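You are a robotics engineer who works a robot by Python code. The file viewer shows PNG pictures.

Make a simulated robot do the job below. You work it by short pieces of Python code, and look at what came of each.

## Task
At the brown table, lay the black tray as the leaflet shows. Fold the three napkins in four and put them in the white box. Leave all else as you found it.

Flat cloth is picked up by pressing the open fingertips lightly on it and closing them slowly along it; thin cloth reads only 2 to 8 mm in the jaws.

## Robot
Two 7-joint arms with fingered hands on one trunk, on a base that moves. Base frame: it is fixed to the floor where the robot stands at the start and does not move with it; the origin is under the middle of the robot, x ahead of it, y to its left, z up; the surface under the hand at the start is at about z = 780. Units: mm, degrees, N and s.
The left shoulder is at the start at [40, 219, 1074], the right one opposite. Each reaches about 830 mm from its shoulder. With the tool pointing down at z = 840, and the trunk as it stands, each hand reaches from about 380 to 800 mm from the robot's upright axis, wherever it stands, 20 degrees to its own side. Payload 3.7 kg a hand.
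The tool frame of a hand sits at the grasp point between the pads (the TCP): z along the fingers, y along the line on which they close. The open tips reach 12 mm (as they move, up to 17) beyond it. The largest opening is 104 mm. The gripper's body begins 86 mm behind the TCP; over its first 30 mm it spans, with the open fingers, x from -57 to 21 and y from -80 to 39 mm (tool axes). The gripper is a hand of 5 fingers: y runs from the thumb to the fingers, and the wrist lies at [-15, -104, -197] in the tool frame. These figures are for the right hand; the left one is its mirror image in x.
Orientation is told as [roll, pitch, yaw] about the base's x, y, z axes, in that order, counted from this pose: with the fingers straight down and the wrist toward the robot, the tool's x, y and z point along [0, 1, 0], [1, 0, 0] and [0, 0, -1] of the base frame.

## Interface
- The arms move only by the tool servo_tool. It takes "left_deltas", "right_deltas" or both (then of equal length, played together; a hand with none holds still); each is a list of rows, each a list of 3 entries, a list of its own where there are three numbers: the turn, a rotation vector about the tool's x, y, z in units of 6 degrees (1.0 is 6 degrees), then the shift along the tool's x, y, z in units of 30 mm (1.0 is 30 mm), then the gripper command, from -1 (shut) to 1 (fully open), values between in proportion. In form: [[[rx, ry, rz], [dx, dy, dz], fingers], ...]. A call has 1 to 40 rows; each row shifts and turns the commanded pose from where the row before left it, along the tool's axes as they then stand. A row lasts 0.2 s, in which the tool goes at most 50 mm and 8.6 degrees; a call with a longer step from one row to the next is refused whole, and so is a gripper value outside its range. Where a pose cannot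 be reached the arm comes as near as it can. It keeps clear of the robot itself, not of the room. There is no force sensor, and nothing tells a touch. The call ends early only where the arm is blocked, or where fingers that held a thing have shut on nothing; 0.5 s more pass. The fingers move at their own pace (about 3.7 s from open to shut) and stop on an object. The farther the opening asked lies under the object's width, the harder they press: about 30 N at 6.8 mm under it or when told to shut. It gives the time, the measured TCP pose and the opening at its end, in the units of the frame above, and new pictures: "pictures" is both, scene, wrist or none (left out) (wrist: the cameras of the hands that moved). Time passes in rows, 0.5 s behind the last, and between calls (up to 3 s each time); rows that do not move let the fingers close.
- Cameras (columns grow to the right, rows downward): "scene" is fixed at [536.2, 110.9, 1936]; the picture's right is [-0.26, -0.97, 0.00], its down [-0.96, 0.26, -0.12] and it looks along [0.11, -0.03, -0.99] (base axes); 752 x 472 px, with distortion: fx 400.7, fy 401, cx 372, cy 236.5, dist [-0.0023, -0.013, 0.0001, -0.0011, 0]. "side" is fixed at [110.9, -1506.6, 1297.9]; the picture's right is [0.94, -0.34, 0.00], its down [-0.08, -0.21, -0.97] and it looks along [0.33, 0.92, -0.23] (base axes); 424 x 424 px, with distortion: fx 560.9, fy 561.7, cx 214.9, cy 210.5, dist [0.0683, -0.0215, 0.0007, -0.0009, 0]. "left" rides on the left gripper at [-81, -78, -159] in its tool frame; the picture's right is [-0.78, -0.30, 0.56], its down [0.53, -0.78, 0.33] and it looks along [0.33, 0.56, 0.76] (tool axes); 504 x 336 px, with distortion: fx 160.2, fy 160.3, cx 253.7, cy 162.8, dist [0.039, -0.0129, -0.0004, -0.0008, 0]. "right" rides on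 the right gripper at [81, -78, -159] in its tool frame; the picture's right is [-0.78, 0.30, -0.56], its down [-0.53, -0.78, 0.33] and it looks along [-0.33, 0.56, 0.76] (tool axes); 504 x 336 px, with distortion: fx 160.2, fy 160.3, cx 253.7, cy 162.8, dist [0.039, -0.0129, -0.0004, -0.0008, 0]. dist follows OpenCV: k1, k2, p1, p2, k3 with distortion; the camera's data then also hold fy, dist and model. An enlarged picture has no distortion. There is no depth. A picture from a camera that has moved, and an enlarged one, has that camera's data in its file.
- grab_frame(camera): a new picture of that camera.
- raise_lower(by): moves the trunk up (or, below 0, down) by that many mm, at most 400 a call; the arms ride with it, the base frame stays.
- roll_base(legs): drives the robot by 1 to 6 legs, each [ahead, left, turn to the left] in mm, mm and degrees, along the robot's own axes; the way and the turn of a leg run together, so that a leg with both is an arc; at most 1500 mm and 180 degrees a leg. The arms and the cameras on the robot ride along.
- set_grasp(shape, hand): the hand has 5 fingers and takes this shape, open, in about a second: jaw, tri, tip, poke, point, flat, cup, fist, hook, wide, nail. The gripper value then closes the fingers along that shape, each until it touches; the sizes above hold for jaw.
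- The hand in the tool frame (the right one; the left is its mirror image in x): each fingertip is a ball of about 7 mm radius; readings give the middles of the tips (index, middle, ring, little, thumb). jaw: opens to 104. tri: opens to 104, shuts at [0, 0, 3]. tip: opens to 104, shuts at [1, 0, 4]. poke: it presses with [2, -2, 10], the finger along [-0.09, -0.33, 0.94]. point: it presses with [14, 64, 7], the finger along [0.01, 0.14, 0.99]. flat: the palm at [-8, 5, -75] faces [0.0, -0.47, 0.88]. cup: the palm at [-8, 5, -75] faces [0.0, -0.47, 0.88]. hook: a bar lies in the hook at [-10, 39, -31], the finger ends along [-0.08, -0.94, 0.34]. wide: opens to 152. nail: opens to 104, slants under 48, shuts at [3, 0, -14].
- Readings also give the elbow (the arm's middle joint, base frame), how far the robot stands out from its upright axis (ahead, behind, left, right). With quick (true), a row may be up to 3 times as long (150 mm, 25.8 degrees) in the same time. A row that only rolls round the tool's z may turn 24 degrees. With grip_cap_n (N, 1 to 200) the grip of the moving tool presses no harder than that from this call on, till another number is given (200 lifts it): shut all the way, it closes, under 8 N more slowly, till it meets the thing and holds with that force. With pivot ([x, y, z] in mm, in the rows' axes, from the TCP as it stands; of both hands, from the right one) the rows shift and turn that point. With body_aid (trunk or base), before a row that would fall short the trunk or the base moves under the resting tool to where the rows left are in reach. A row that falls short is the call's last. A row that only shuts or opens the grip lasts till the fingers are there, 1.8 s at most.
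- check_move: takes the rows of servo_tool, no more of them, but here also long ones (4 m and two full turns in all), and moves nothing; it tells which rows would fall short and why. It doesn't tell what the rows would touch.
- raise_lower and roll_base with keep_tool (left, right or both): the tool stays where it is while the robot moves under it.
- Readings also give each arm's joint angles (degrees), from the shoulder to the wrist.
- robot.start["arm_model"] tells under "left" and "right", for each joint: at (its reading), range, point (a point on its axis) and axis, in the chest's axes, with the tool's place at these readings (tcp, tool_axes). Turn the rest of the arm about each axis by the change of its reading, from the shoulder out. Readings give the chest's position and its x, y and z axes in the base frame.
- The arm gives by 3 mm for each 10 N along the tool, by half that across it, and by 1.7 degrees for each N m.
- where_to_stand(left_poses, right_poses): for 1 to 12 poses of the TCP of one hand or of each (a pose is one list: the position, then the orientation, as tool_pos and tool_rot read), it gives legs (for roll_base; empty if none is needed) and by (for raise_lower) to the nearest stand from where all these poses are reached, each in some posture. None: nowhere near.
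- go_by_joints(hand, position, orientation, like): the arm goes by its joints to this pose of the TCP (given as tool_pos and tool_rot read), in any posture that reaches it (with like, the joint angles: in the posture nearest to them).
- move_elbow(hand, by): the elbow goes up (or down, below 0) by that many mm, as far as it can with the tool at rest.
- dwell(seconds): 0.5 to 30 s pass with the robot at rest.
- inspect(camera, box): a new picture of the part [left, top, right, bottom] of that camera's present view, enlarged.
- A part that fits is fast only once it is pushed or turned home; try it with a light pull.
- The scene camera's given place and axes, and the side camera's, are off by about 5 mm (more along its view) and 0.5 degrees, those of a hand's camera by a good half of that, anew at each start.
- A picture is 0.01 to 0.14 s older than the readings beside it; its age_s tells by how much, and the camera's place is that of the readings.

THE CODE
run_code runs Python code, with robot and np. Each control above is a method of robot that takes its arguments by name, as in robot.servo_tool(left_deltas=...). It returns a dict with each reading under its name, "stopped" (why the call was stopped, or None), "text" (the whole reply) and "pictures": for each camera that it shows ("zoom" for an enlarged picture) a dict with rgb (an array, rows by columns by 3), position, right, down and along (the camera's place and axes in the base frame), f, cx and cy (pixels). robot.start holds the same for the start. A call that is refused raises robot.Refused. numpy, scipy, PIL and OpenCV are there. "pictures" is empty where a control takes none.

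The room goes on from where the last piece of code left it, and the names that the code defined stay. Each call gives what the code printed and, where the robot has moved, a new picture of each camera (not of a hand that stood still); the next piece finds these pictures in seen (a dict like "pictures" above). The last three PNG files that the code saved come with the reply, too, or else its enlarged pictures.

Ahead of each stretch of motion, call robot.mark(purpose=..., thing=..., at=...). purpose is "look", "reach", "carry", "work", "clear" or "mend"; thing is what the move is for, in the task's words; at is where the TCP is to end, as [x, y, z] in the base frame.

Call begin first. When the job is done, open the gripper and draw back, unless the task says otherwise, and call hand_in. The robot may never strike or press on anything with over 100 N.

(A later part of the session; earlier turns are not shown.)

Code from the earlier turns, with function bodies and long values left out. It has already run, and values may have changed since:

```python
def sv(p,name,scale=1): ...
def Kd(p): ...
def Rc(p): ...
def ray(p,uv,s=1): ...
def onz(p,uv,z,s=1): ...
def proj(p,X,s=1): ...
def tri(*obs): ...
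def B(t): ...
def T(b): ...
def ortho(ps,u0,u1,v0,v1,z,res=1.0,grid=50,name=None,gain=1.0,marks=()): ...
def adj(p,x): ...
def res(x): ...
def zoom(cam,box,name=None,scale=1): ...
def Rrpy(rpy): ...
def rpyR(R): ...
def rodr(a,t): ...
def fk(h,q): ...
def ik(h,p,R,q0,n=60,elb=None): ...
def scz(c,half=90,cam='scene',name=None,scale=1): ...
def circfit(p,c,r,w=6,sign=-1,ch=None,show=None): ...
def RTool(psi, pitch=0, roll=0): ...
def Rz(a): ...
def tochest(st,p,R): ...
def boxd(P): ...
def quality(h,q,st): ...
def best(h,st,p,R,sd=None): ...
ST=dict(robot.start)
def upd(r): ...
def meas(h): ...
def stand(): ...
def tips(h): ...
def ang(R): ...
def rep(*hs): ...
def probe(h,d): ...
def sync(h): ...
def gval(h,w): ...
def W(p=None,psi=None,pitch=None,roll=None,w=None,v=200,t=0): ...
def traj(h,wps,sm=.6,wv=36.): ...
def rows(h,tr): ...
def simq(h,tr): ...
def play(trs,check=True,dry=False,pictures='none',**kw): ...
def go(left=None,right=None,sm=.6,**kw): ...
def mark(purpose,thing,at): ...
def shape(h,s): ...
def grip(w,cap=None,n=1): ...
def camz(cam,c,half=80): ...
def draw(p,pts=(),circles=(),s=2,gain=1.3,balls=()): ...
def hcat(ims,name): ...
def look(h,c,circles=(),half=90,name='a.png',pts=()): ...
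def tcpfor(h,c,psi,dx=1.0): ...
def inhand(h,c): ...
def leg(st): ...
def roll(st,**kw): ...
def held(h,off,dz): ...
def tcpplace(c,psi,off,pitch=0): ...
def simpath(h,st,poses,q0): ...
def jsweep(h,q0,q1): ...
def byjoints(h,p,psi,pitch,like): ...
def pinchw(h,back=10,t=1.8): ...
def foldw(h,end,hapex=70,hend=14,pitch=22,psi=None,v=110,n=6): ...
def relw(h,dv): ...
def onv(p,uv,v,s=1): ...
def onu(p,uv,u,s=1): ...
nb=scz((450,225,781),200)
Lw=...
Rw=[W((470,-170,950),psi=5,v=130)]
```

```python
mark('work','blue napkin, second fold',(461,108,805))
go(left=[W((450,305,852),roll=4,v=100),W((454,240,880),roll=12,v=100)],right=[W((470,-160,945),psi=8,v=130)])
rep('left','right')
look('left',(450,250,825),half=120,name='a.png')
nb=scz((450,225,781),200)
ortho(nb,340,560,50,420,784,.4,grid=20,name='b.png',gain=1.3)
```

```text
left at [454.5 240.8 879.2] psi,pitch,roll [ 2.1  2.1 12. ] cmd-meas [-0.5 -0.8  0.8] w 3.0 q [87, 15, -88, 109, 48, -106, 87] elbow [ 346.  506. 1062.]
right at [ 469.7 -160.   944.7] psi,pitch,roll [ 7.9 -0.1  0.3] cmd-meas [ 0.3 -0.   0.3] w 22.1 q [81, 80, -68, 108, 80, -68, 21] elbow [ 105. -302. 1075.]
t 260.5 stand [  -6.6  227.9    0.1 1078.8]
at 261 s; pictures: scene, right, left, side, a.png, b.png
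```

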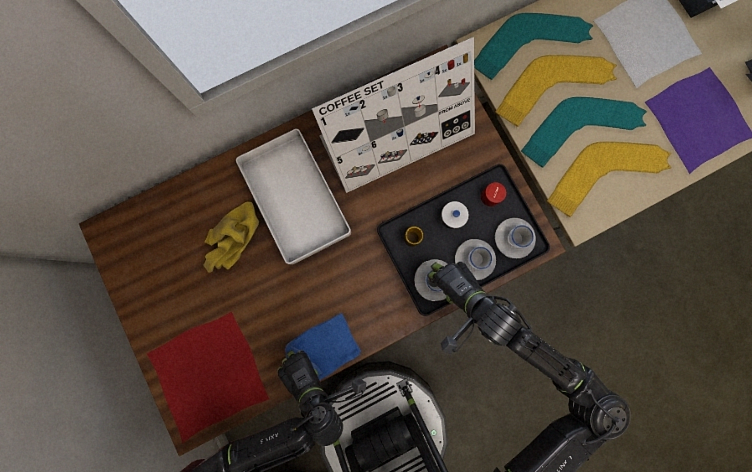

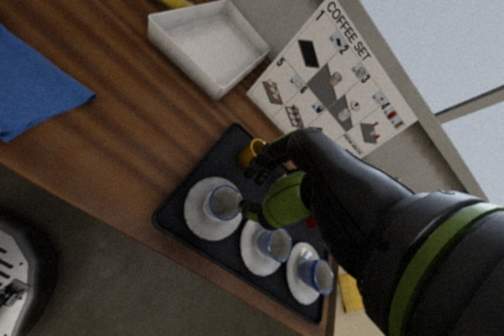

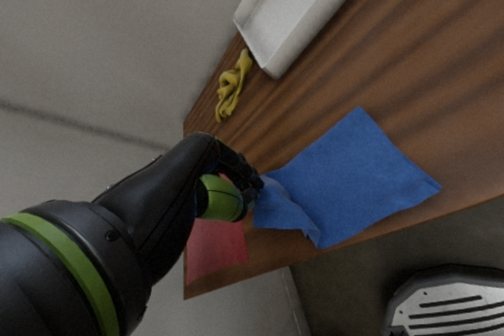

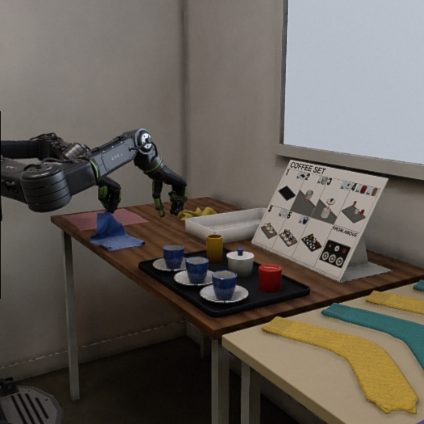

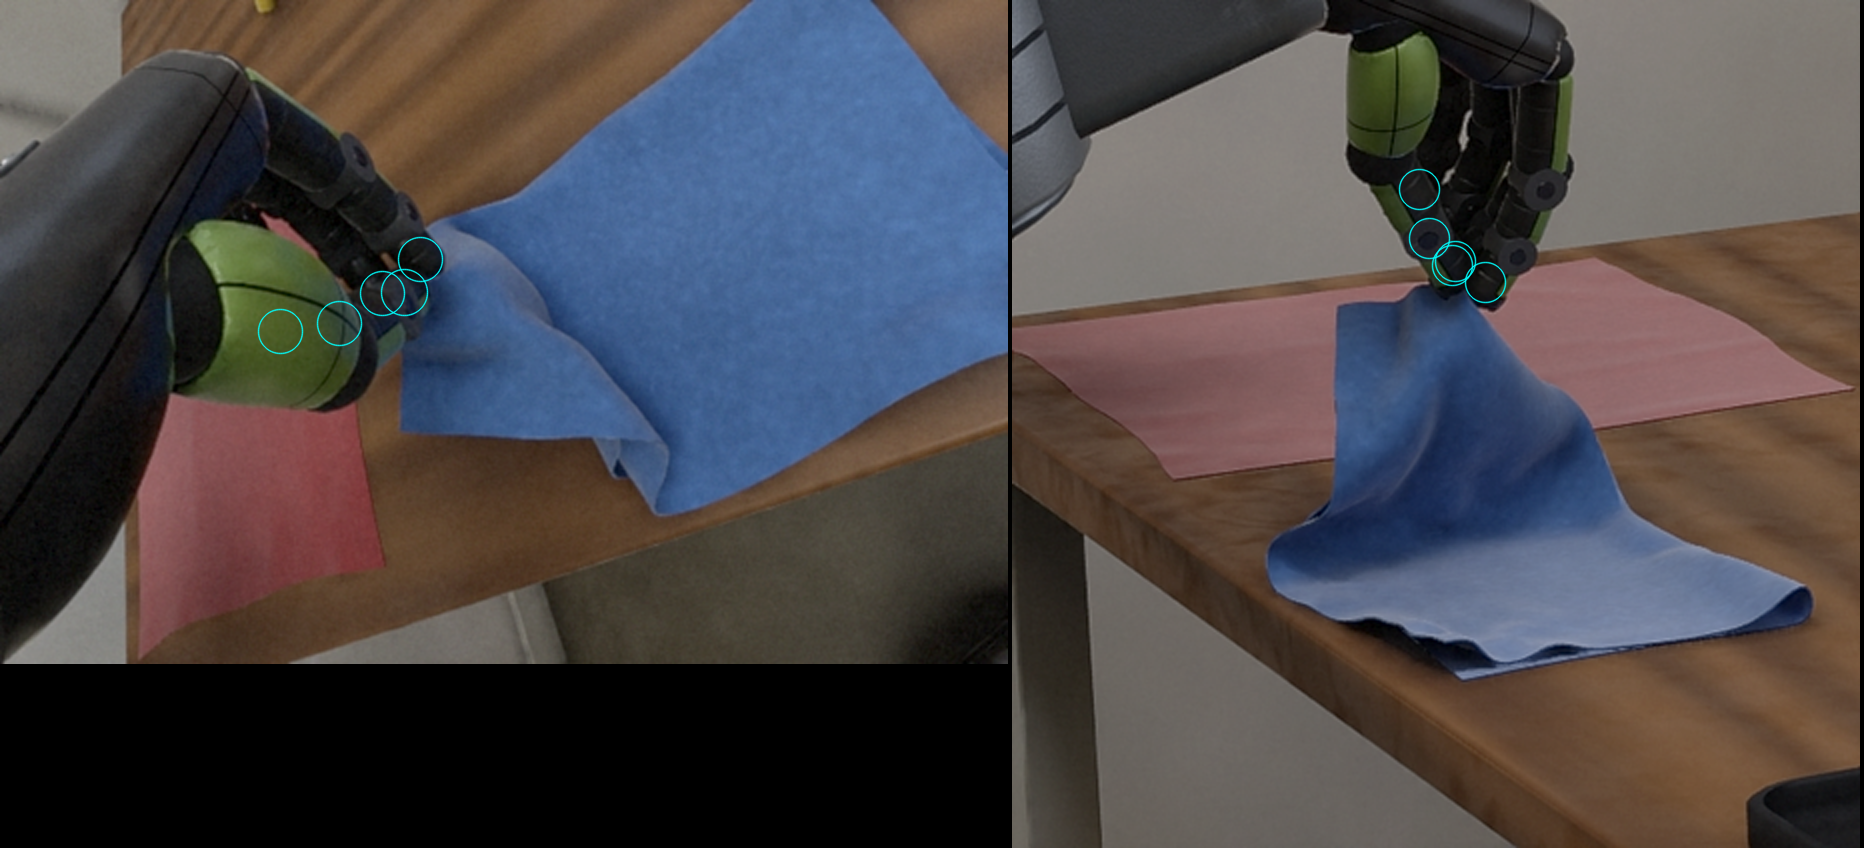

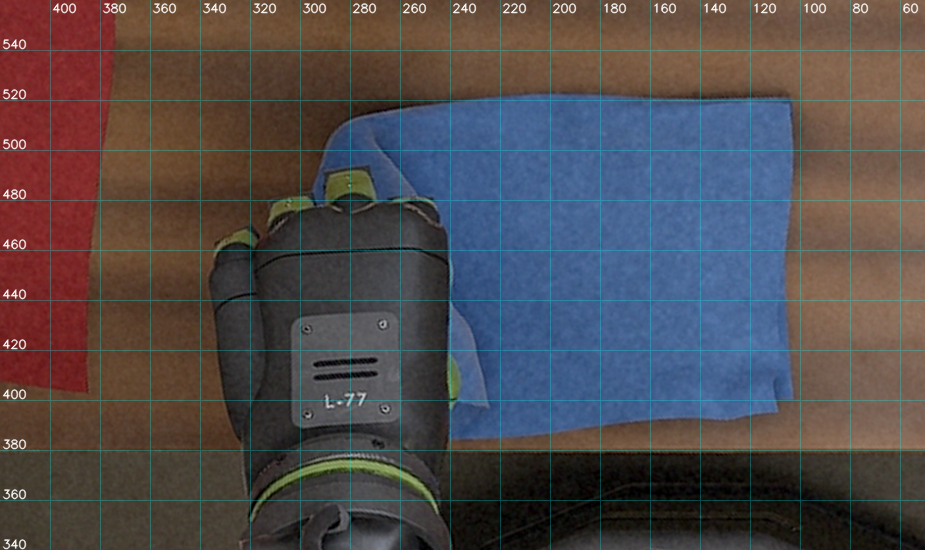

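```python
go(left=[W((457,190,880),roll=18,v=100),W((460,140,862),roll=24,v=100),W((461,110,832),roll=28,v=90)])
rep('left')
look('left',(455,160,805),half=120,name='a.png')
nb=scz((450,200,781),200)
ortho(nb,340,560,20,330,784,.4,grid=20,name='b.png',gain=1.3)
a=camz('right',(455,160,800),130); sv(a['rgb'],'c.png')
```

```text
left at [461.6 110.6 831.4] psi,pitch,roll [ 2.   1.9 27.8] cmd-meas [-0.6 -0.6  0.6] w 3.0 q [85, -20, -97, 68, 46, -107, 78] elbow [ 325.  321. 1047.]
t 263.2 stand [  -6.6  227.9    0.1 1076.3]
at 263 s; pictures: scene, left, side, a.png, b.png, c.png
```

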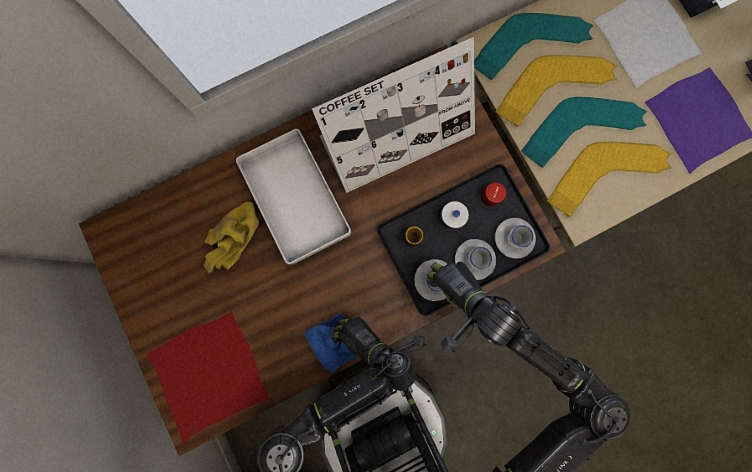

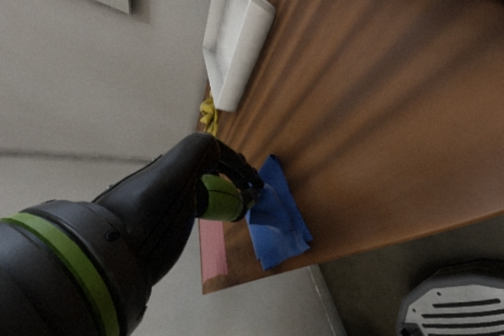

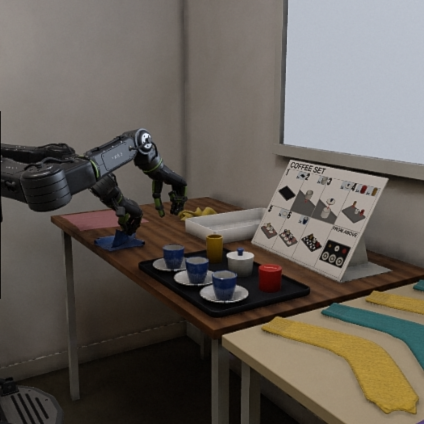

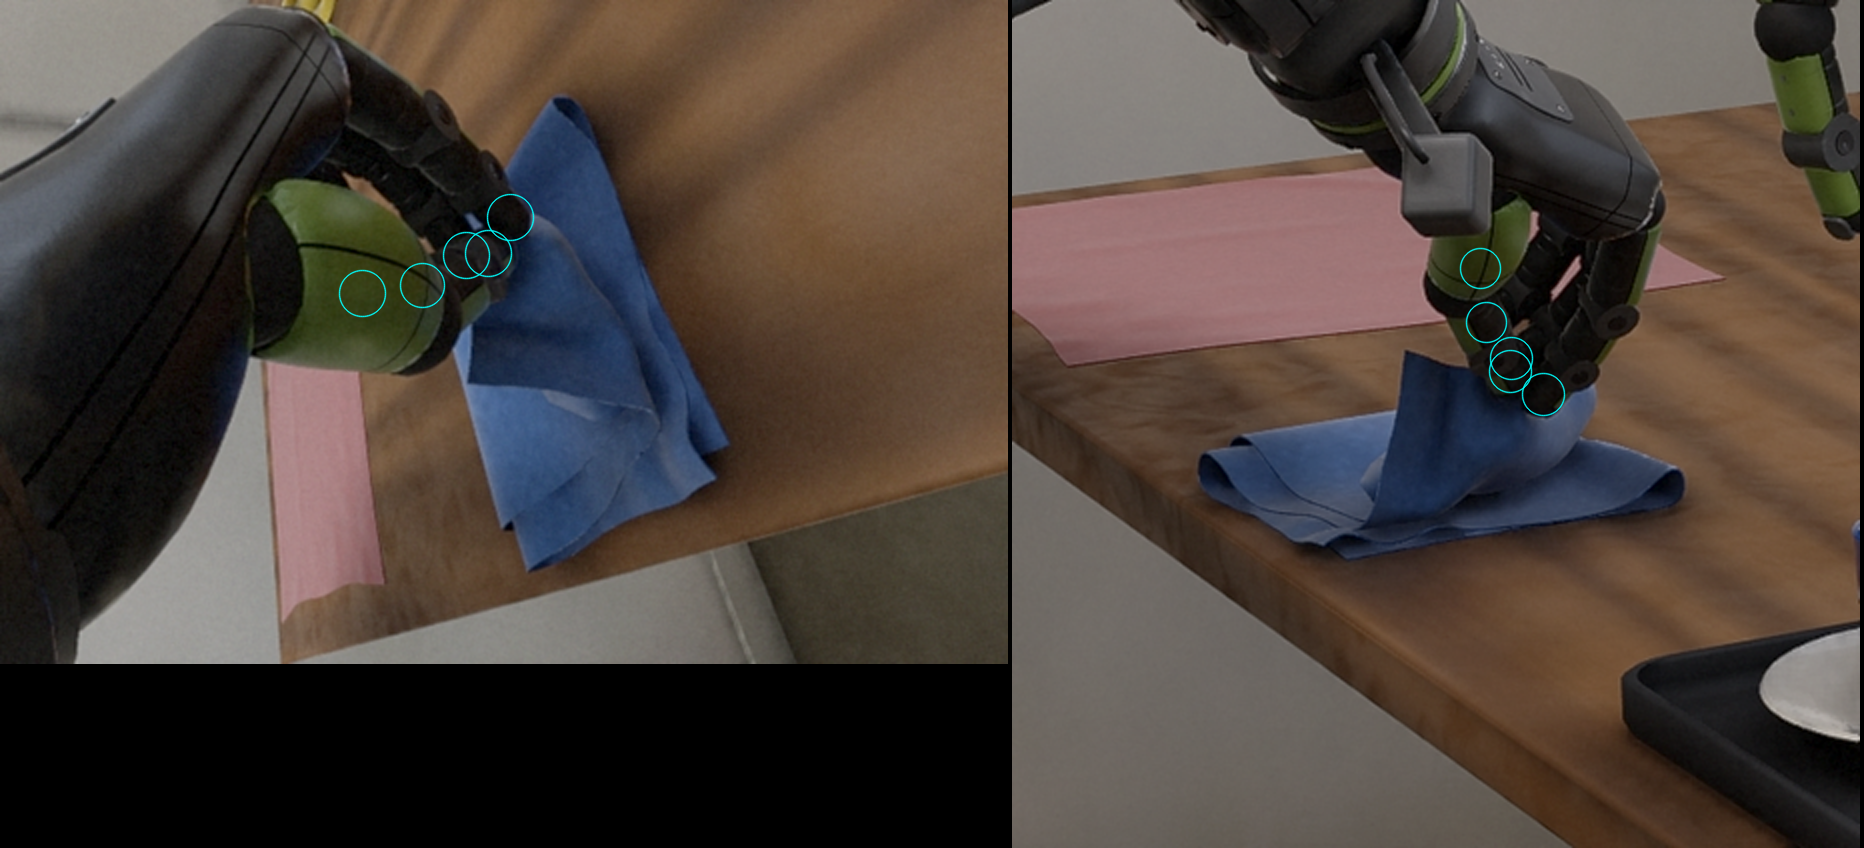

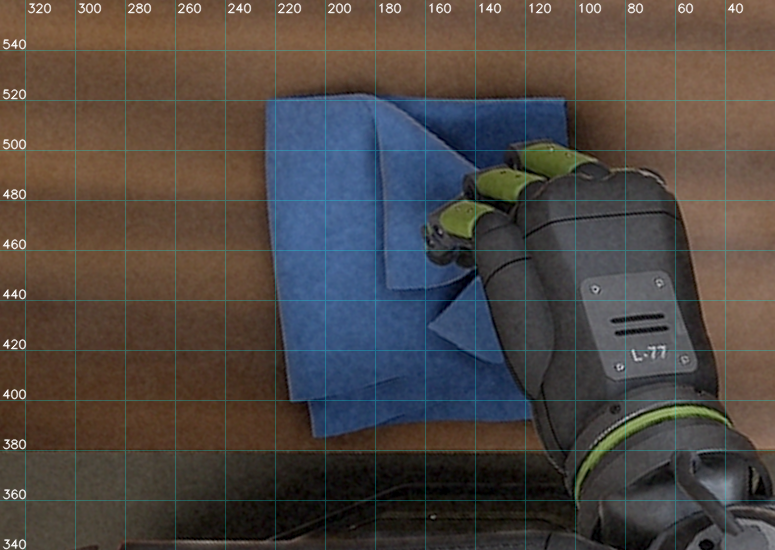

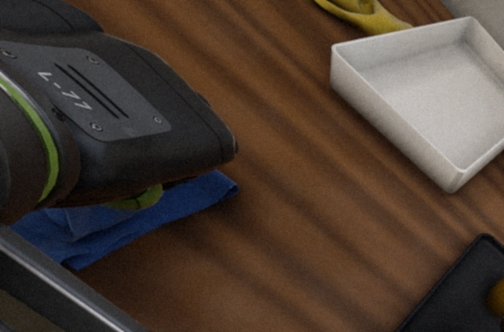

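```python
Lw=[W((461,112,832),roll=44,t=.7),W((461,112,832),w=34,t=1.2),W((461,92,850),v=60),W((461,95,885),roll=20,v=70)]
go(left=Lw,dry=True)
mark('clear','blue napkin',(461,95,885))
go(left=Lw,sm=.4)
rep('left')
look('left',(455,160,795),half=120,name='a.png')
nb=scz((450,200,781),200)
ortho(nb,340,560,20,330,790,.4,grid=20,name='b.png',gain=1.3)
```

```text
left 19 rows; sim (array([  87.,  -18.,  -88.,   72.,   46., -108.,   77.]), array([   3. ,   75.9, 1014.8]), np.float64(40.2))
left hand would fall short: row 4, 5, 12, 13 (row 4: joint 2, 6 at its end (1 is at the shoulder); short by 0.0 mm and 4.0 degrees; another posture of the arm reaches the last pose; with body_aid the robot looks for a place from which the rows are in reach)
left 
Traceback (most recent call last):
  File "code74", line 4, in <module>
    go(left=Lw,sm=.4)
    ~~^^^^^^^^^^^^^^^
  File "code15", line 57, in go
    return play({h:traj(h,w,sm) for h,w in (('left',left),('right',right)) if w},**kw)
  File "code15", line 48, in play
    if 'fall short' in c['text']: raise RuntimeError(c['text'])
                                  ^^^^^^^^^^^^^^^^^^^^^^^^^^^^^
RuntimeError: left hand would fall short: row 4, 12, 13 (row 4: joint 2, 6 at its end (1 is at the shoulder); short by 0.0 mm and 4.0 degrees; another posture of the arm reaches the last pose; with body_aid the robot looks for a place from which the rows are in reach)
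left fingertips at the last pose, as now bent (base frame): [[442.0, 189.0, 879.0], [435.0, 203.0, 887.0], [428.0, 217.0, 894.0], [428.0, 226.0, 910.0], [431.0, 192.0, 886.0]]
at 263 s; pictures: scene, side
```

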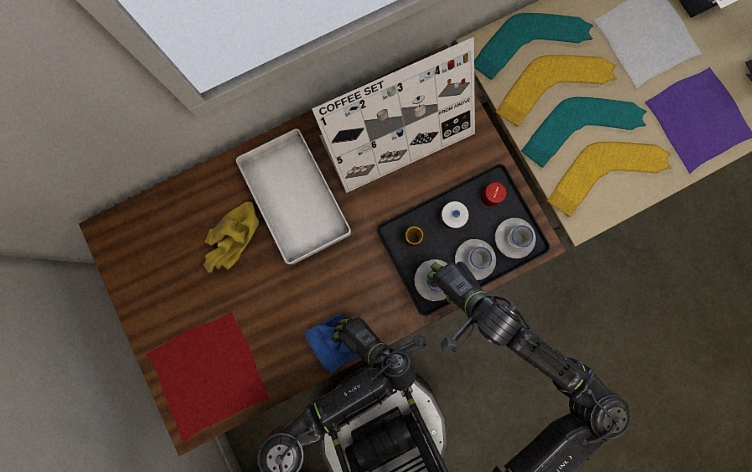

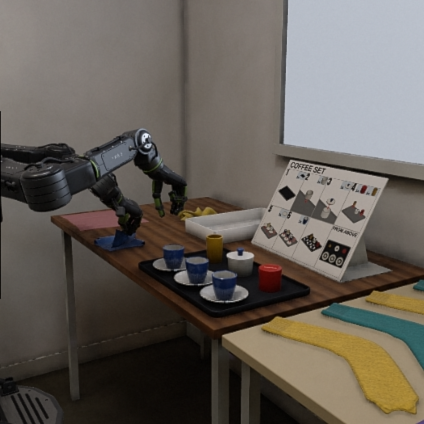

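```python
Lw=[W((461,113,832),roll=36,t=.5),W((461,113,832),w=34,t=1.2),W((461,98,852),roll=26,v=60),W((461,105,885),roll=12,v=70)]
go(left=Lw,sm=.4)
rep('left')
look('left',(455,160,795),half=120,name='a.png')
nb=scz((450,200,781),200)
ortho(nb,340,560,20,330,790,.4,grid=20,name='b.png',gain=1.3)
```

```text
left at [461.5 106.7 884. ] psi,pitch,roll [ 2.1  2.1 11. ] cmd-meas [-0.5 -1.7  1. ] w 33.5 q [90, -9, -89, 84, 50, -102, 87] elbow [ 344.  376. 1075.]
t 267.3 stand [  -6.6  227.9    0.1 1076.3]
at 267 s; pictures: scene, left, side, a.png, b.png
```

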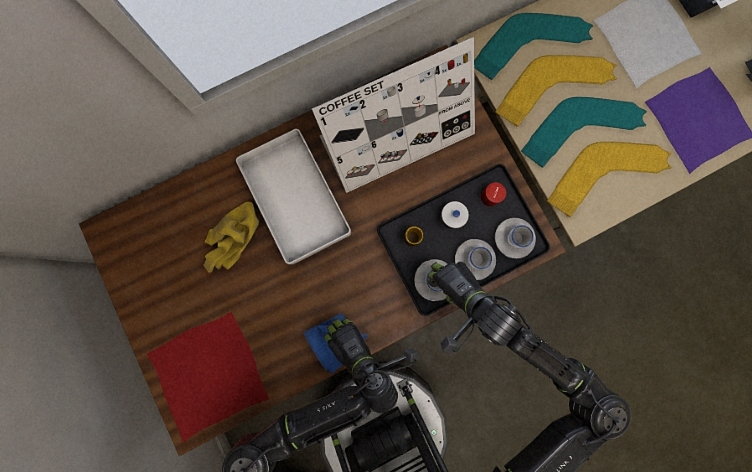

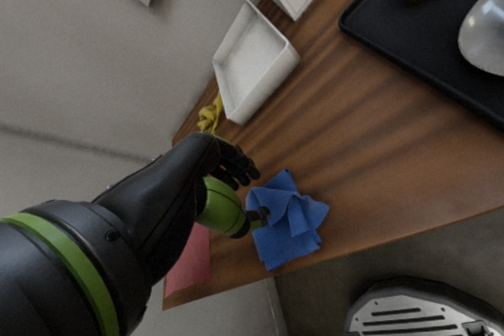

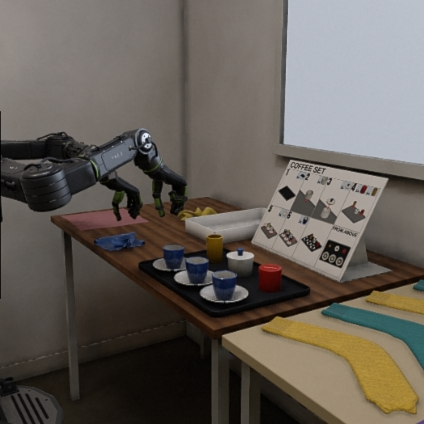

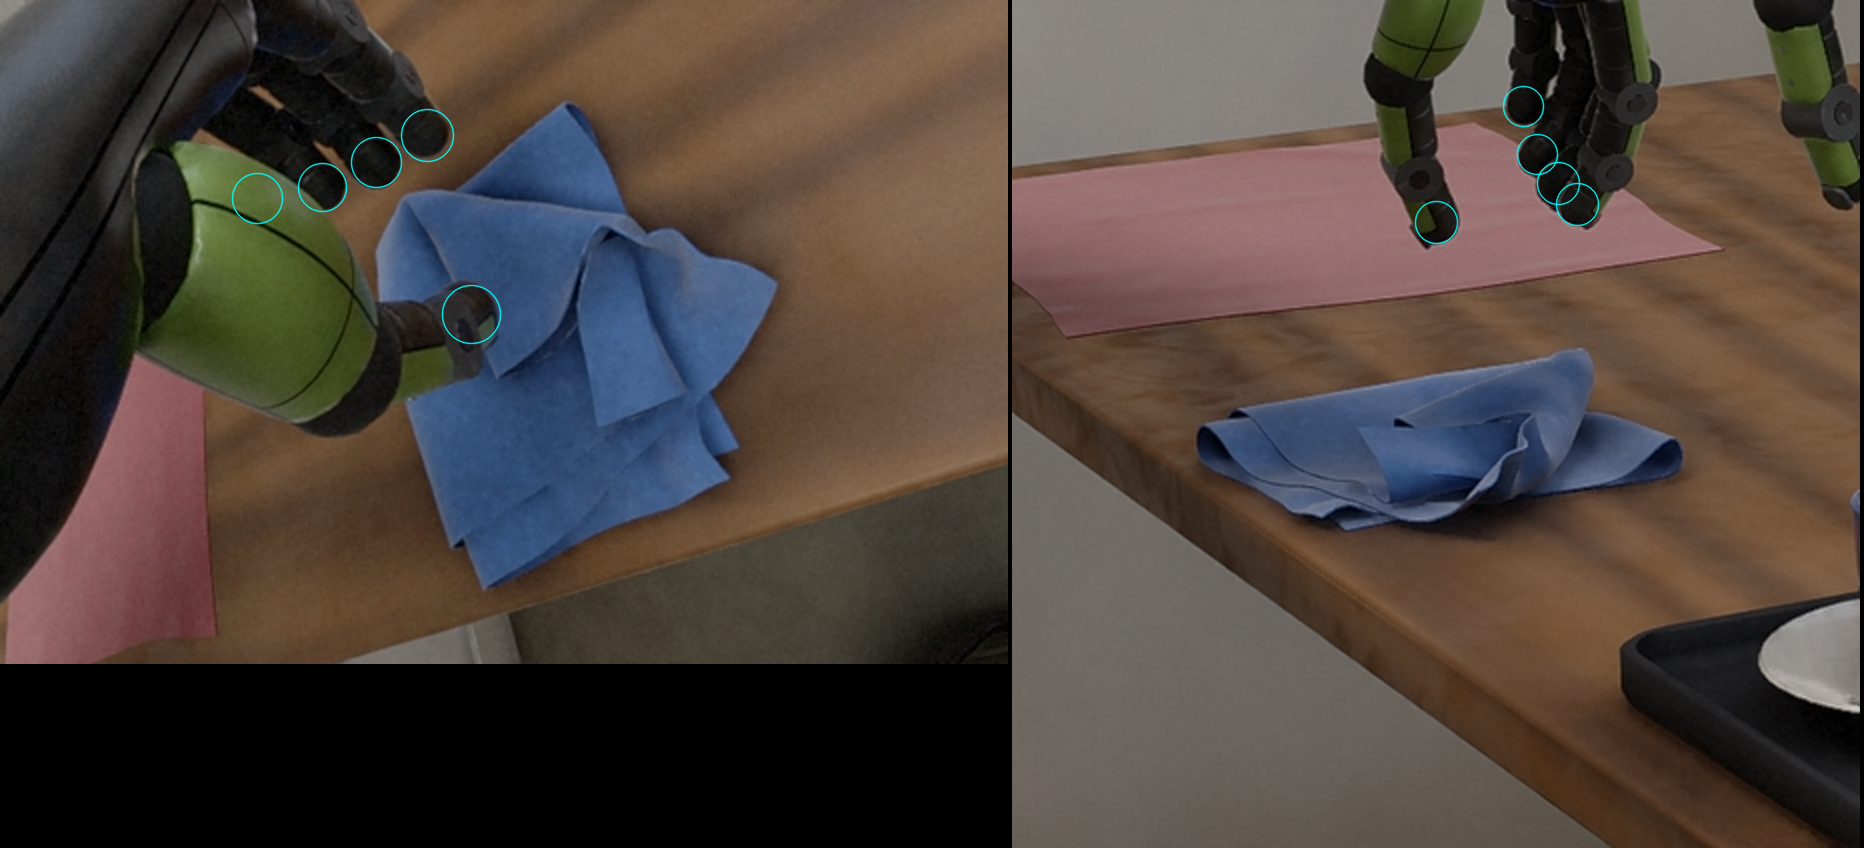

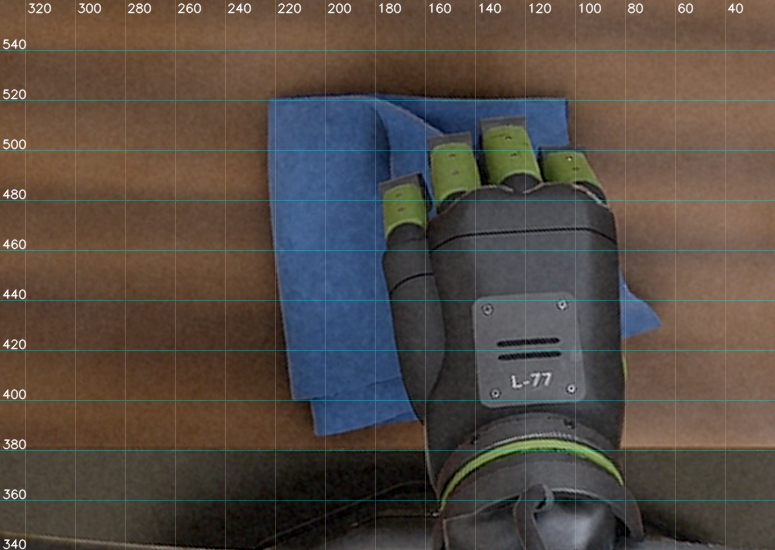

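```python
print([j['range'] for j in robot.start['arm_model']['right']['joints']] if 'joints' in robot.start['arm_model']['right'] else robot.start['arm_model']['right'])
a=camz('left',(455,160,792),130)
ortho(a,360,560,40,260,792,.3,grid=20,name='a.png',gain=1.3)
s=scz((455,200,790),75,cam='side'); sv(s['rgb'],'b.png')
bx=scz((880,85,800),260)
ortho(bx,660,1110,-80,440,830,.6,grid=40,name='c.png',gain=1.0)
```

```text
{'at': [104.85, 18.39, -79.02, 99.97, -110.19, 97.26, -101.52], 'range': [[-66.0, 170.0], [-23.0, 147.0], [-147.0, 147.0], [2.0, 144.0], [-164.0, 164.0], [-115.0, 115.0], [-172.0, 172.0]], 'point': [[38.6, -152.6, 0.4], [38.6, -221.1, 0.2], [125.8, -251.1, 23.5], [334.4, -302.7, 82.9], [361.6, -214.6, 109.2], [379.0, -21.1, 152.8], [412.1, -21.4, 108.9]], 'axis': [[0.0, -1.0, -0.0018], [0.2576, 0.0017, -0.9663], [0.9169, -0.3159, 0.2439], [-0.3109, -0.1824, 0.9328], [0.0877, 0.9717, 0.2193], [-0.7809, 0.2037, -0.5905], [0.6024, -0.0043, -0.7982]], 'slides': [False, False, False, False, False, False, False], 'tcp': [483.7, -6.9, -44.3], 'tool_axes': [[0.0058, 1.0, -0.001], [1.0, -0.0058, 0.0007], [0.0007, -0.001, -1.0]]}
at 267 s; pictures: a.png, b.png, c.png
```

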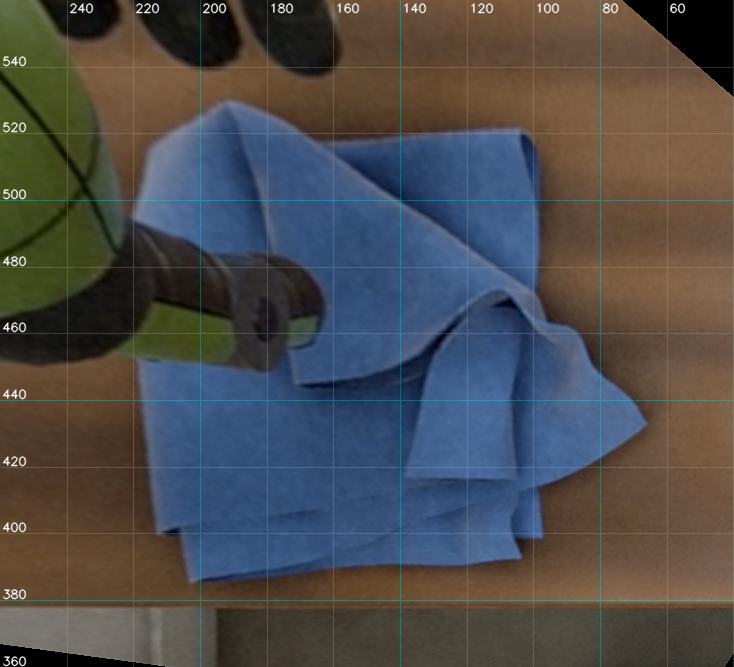

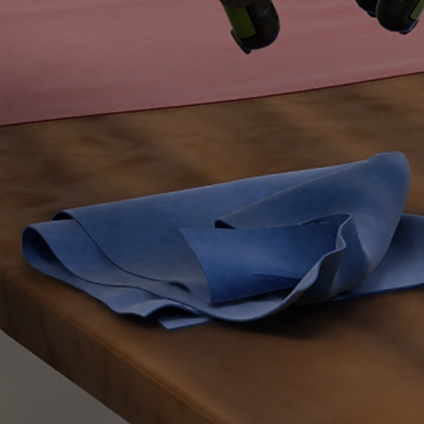

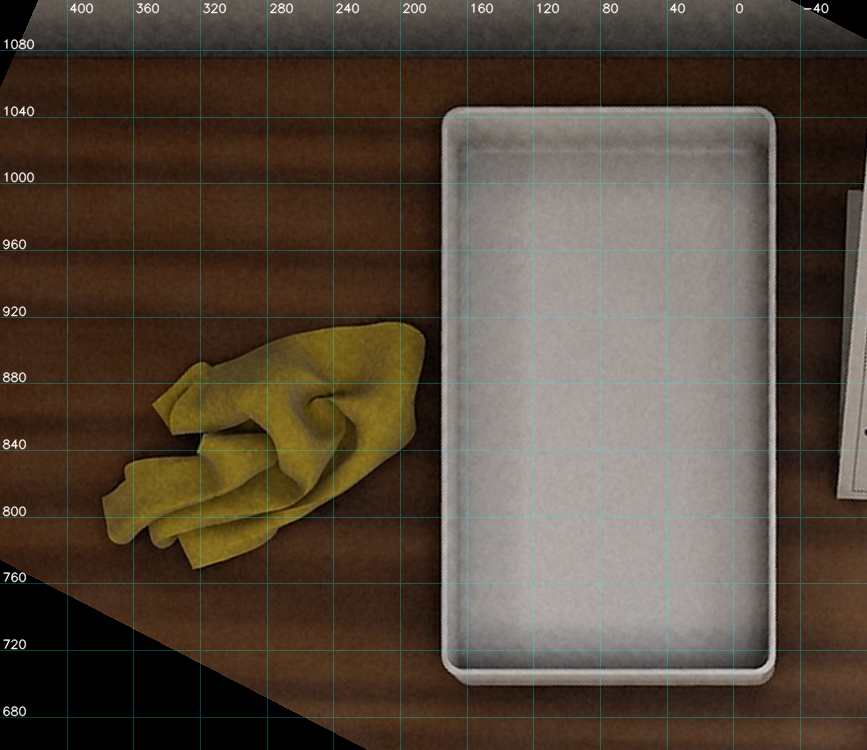

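```python
Lw=[W((480,300,930),psi=0,roll=0,v=220),W((520,560,900),psi=0,v=220)]
Rw=[W((470,-150,945),t=.4),W((465,60,915),psi=60,w=28,v=200),W((452,214,840),psi=90,pitch=-4,v=180),W((452,214,815),v=70)]
go(left=Lw,right=Rw,dry=True)
q0=ST['right_joint angles']
for st in [(-6.6,227.9,0,1076)]:
    for o in simpath('right',st,[(470,-160,945,8,0),(465,60,915,60,0),(452,214,790,90,-4),(452,180,950,70,0),(520,100,970,10,10)],q0): print(o)
for st in [(150,280,0,1076),(170,280,5,1076),(180,290,10,1076),(200,260,0,1076)]:
    print(st)
    for o in simpath('right',st,[(700,100,970,10,10),(1000,75,930,0,25),(890,75,805,0,25),(860,75,880,0,15),(535,396,830,15,2),(535,396,790,15,2)],[80,50,-70,100,60,-70,50]): print('  R',o)
    for o in simpath('left',st,[(600,600,900,0,2),(540,632,795,0,2)],[70,40,-80,120,36,-90,80]): print('  L',o)
```

```text
left 19 rows; sim (array([ 83.,  69., -79., 106.,  64., -65.,  41.]), array([  12.9,   91.7, 1066. ]), np.float64(0.1))
right 19 rows; sim (array([ 76.,  28., -80.,  92.,  94., -64., -31.]), array([  33.4,  147.5, 1007.9]), np.float64(0.2))
every row is in reach
left 
([85, 80, -72, 107, 81, -68, 20], [37, 216, 1075], 0.0)
([82, 56, -73, 106, 95, -65, -11], [38, 189, 1055], 0.0)
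([73, 28, -82, 91, 92, -62, -33], [51, 146, 996], 0.0)
([88, 38, -74, 103, 95, -68, -5], [41, 164, 1072], 0.0)
([92, 45, -79, 114, 56, -77, 61], [30, 174, 1089], 0.0)
(150, 280, 0, 1076)
  R ([85, 50, -70, 110, 57, -75, 49], [34, 181, 1063], 0.1)
  R ([90, 7, -113, 16, 94, -22, 20], [14, 117, 1070], 27.7)
  R ([92, 26, -124, 63, 25, -28, 99], [23, 146, 1074], 3.9)
  R ([110, 25, -135, 71, 64, -29, 74], [12, 143, 1162], 0.0)
  R ([112, -6, -117, 110, 59, -65, 114], [17, 88, 1183], 0.2)
  R ([107, -9, -122, 108, 54, -65, 118], [14, 89, 1156], 0.1)
  L ([75, 79, -70, 124, 62, -68, 49], [20, 211, 1064], 0.3)
  L ([61, 91, -81, 130, 44, -48, 58], [14, 216, 1073], 0.0)
(170, 280, 5, 1076)
  R ([84, 59, -69, 119, 58, -77, 53], [25, 194, 1064], 0.0)
  R ([83, 21, -71, 35, 47, -36, 30], [33, 138, 1048], 0.1)
  R ([64, 41, -73, 77, 18, -44, 65], [64, 164, 970], 0.1)
  R ([75, 44, -73, 84, 40, -59, 52], [56, 172, 1020], 0.0)
  R ([69, 5, -84, 116, 33, -105, 88], [10, 105, 964], 0.1)
  R ([66, 6, -88, 114, 28, -101, 89], [14, 104, 946], 0.1)
  L ([76, 74, -71, 124, 62, -70, 49], [20, 207, 1058], 0.0)
  L ([61, 86, -80, 130, 44, -50, 56], [14, 215, 1060], 0.0)
(180, 290, 10, 1076)
  R ([83, 70, -67, 125, 59, -77, 55], [19, 207, 1068], 0.1)
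  R ([81, 36, -71, 52, 42, -41, 38], [50, 161, 1039], 0.3)
  R ([60, 51, -71, 85, 16, -45, 69], [59, 181, 975], 0.0)
  R ([72, 55, -70, 92, 40, -60, 54], [52, 187, 1021], 0.0)
  R ([67, 10, -82, 123, 32, -110, 91], [5, 113, 955], 0.1)
  R ([64, 12, -87, 121, 26, -105, 92], [10, 112, 938], 0.1)
  L ([77, 65, -72, 123, 60, -72, 49], [21, 198, 1051], 0.0)
  L ([62, 78, -79, 130, 44, -54, 55], [14, 210, 1041], 0.0)
(200, 260, 0, 1076)
  R ([85, 51, -70, 121, 56, -80, 58], [23, 183, 1064], 0.0)
  R ([83, 17, -73, 42, 42, -40, 38], [40, 132, 1045], 0.1)
  R ([65, 35, -75, 80, 15, -48, 67], [58, 155, 964], 0.1)
  R ([76, 38, -74, 87, 37, -62, 55], [53, 162, 1016], 0.0)
  R ([68, -4, -86, 113, 32, -106, 89], [9, 89, 962], 0.1)
  R ([65, -3, -91, 111, 27, -102, 90], [13, 87, 944], 0.1)
  L ([73, 90, -70, 132, 65, -64, 47], [12, 216, 1079], 0.1)
  L ([61, 102, -87, 135, 41, -41, 57], [9, 200, 1100], 0.0)
at 267 s; pictures: scene, side
```

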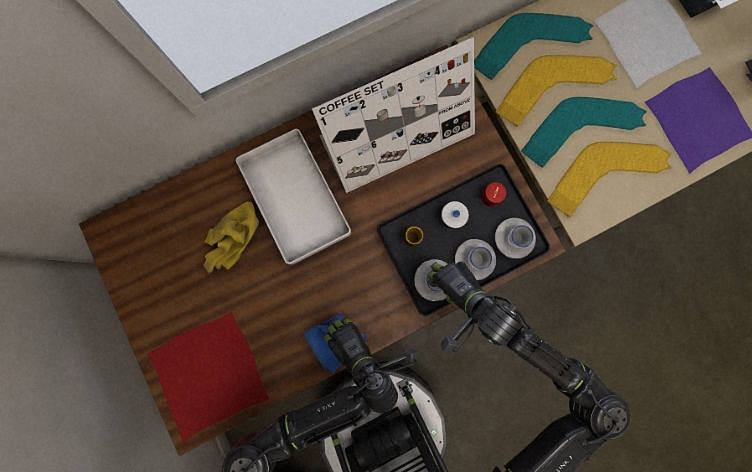

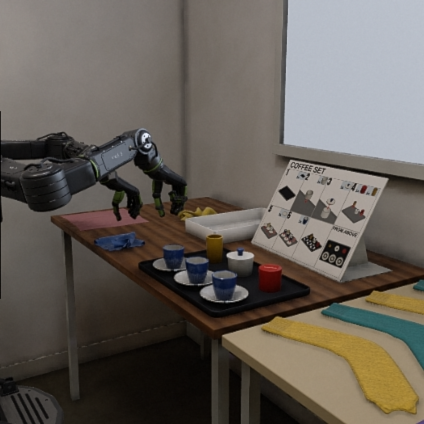

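```python
mark('reach','blue napkin',(452,214,790))
shape('right','jaw')
Lw=[W((480,300,930),psi=0,roll=0,v=220),W((490,520,910),psi=0,v=220)]
Rw=[W((470,-140,945),w=90,t=.4),W((465,60,915),psi=60,w=45,v=200),W((452,214,845),psi=90,pitch=-4,w=28,v=180),W((452,214,815),v=70)]
go(left=Lw,right=Rw)
rep('left','right')
print(np.round(tips('right'),1))
look('right',(452,205,795),half=90,name='a.png')
nb=scz((450,200,781),200)
ortho(nb,340,560,20,330,790,.4,grid=20,name='b.png',gain=1.3)
```

```text
left at [490.2 521.7 902.6] psi,pitch,roll [ 0.2  2.3 -1. ] cmd-meas [-0.2 -1.7  7.4] w 33.5 q [84, 70, -79, 117, 62, -69, 52] elbow [ 161.  738. 1068.]
right at [451.1 213.7 815.1] psi,pitch,roll [89.8 -4.1  0.1] cmd-meas [ 0.9  0.3 -0.1] w 26.5 q [74, 28, -78, 93, 92, -66, -30] elbow [ 311. -127. 1002.]
t 273.4 stand [  -6.6  227.9    0.1 1076. ]
[[445.8 235.4 809.6]
 [462.2 233.6 809.4]
 [478.  236.6 813.9]
 [494.1 237.6 824.8]
 [451.4 191.5 812.9]]
at 273 s; pictures: scene, right, left, side, a.png, b.png
```

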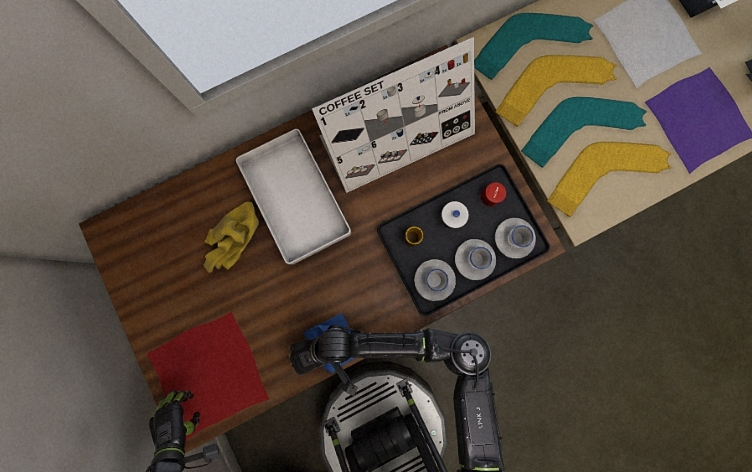

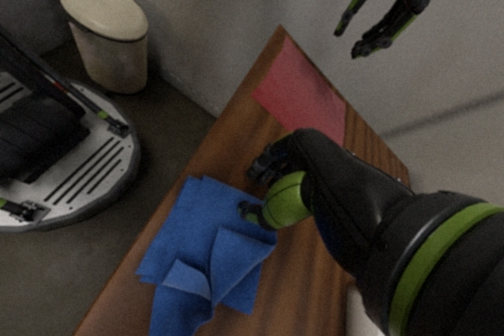

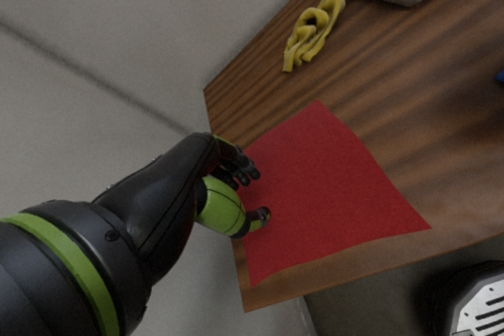

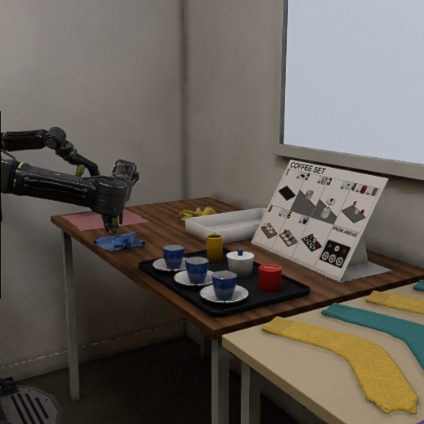

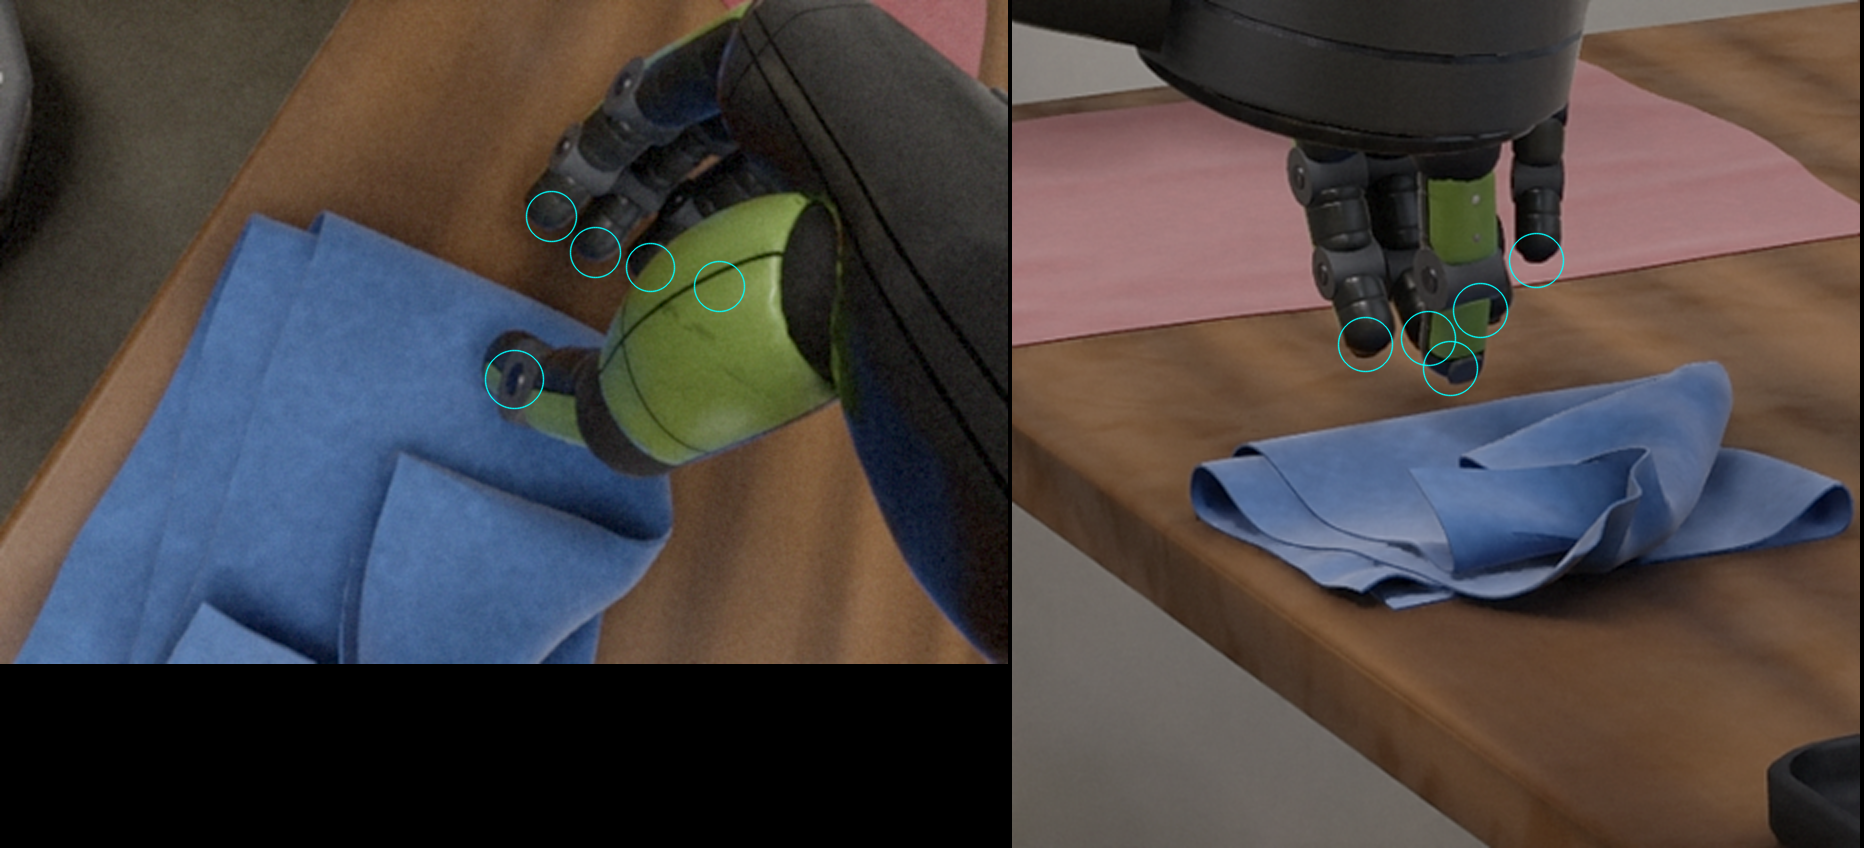

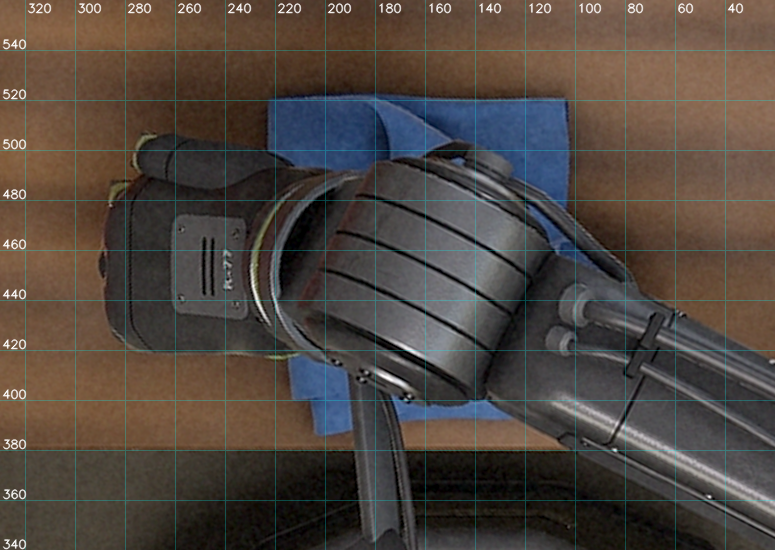

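```python
sync('left')
go(right=[W((453,215.5,797),v=50),W((453,215.5,788.5),v=20)],sm=.3)
rep('right'); print(np.round(tips('right'),1))
look('right',(452,205,790),half=80,name='a.png')
```

```text
right at [452.4 215.9 789.7] psi,pitch,roll [89.8 -4.   0.1] cmd-meas [ 0.6 -0.4 -1.2] w 26.5 q [72, 28, -79, 91, 91, -64, -32] elbow [ 309. -124.  988.]
t 275.0 stand [  -6.6  227.9    0.1 1076. ]
[[446.3 236.6 784. ]
 [463.5 235.8 784.1]
 [479.3 238.7 788.5]
 [495.4 239.8 799.5]
 [452.7 193.7 787.4]]
at 275 s; pictures: scene, right, side, a.png
```

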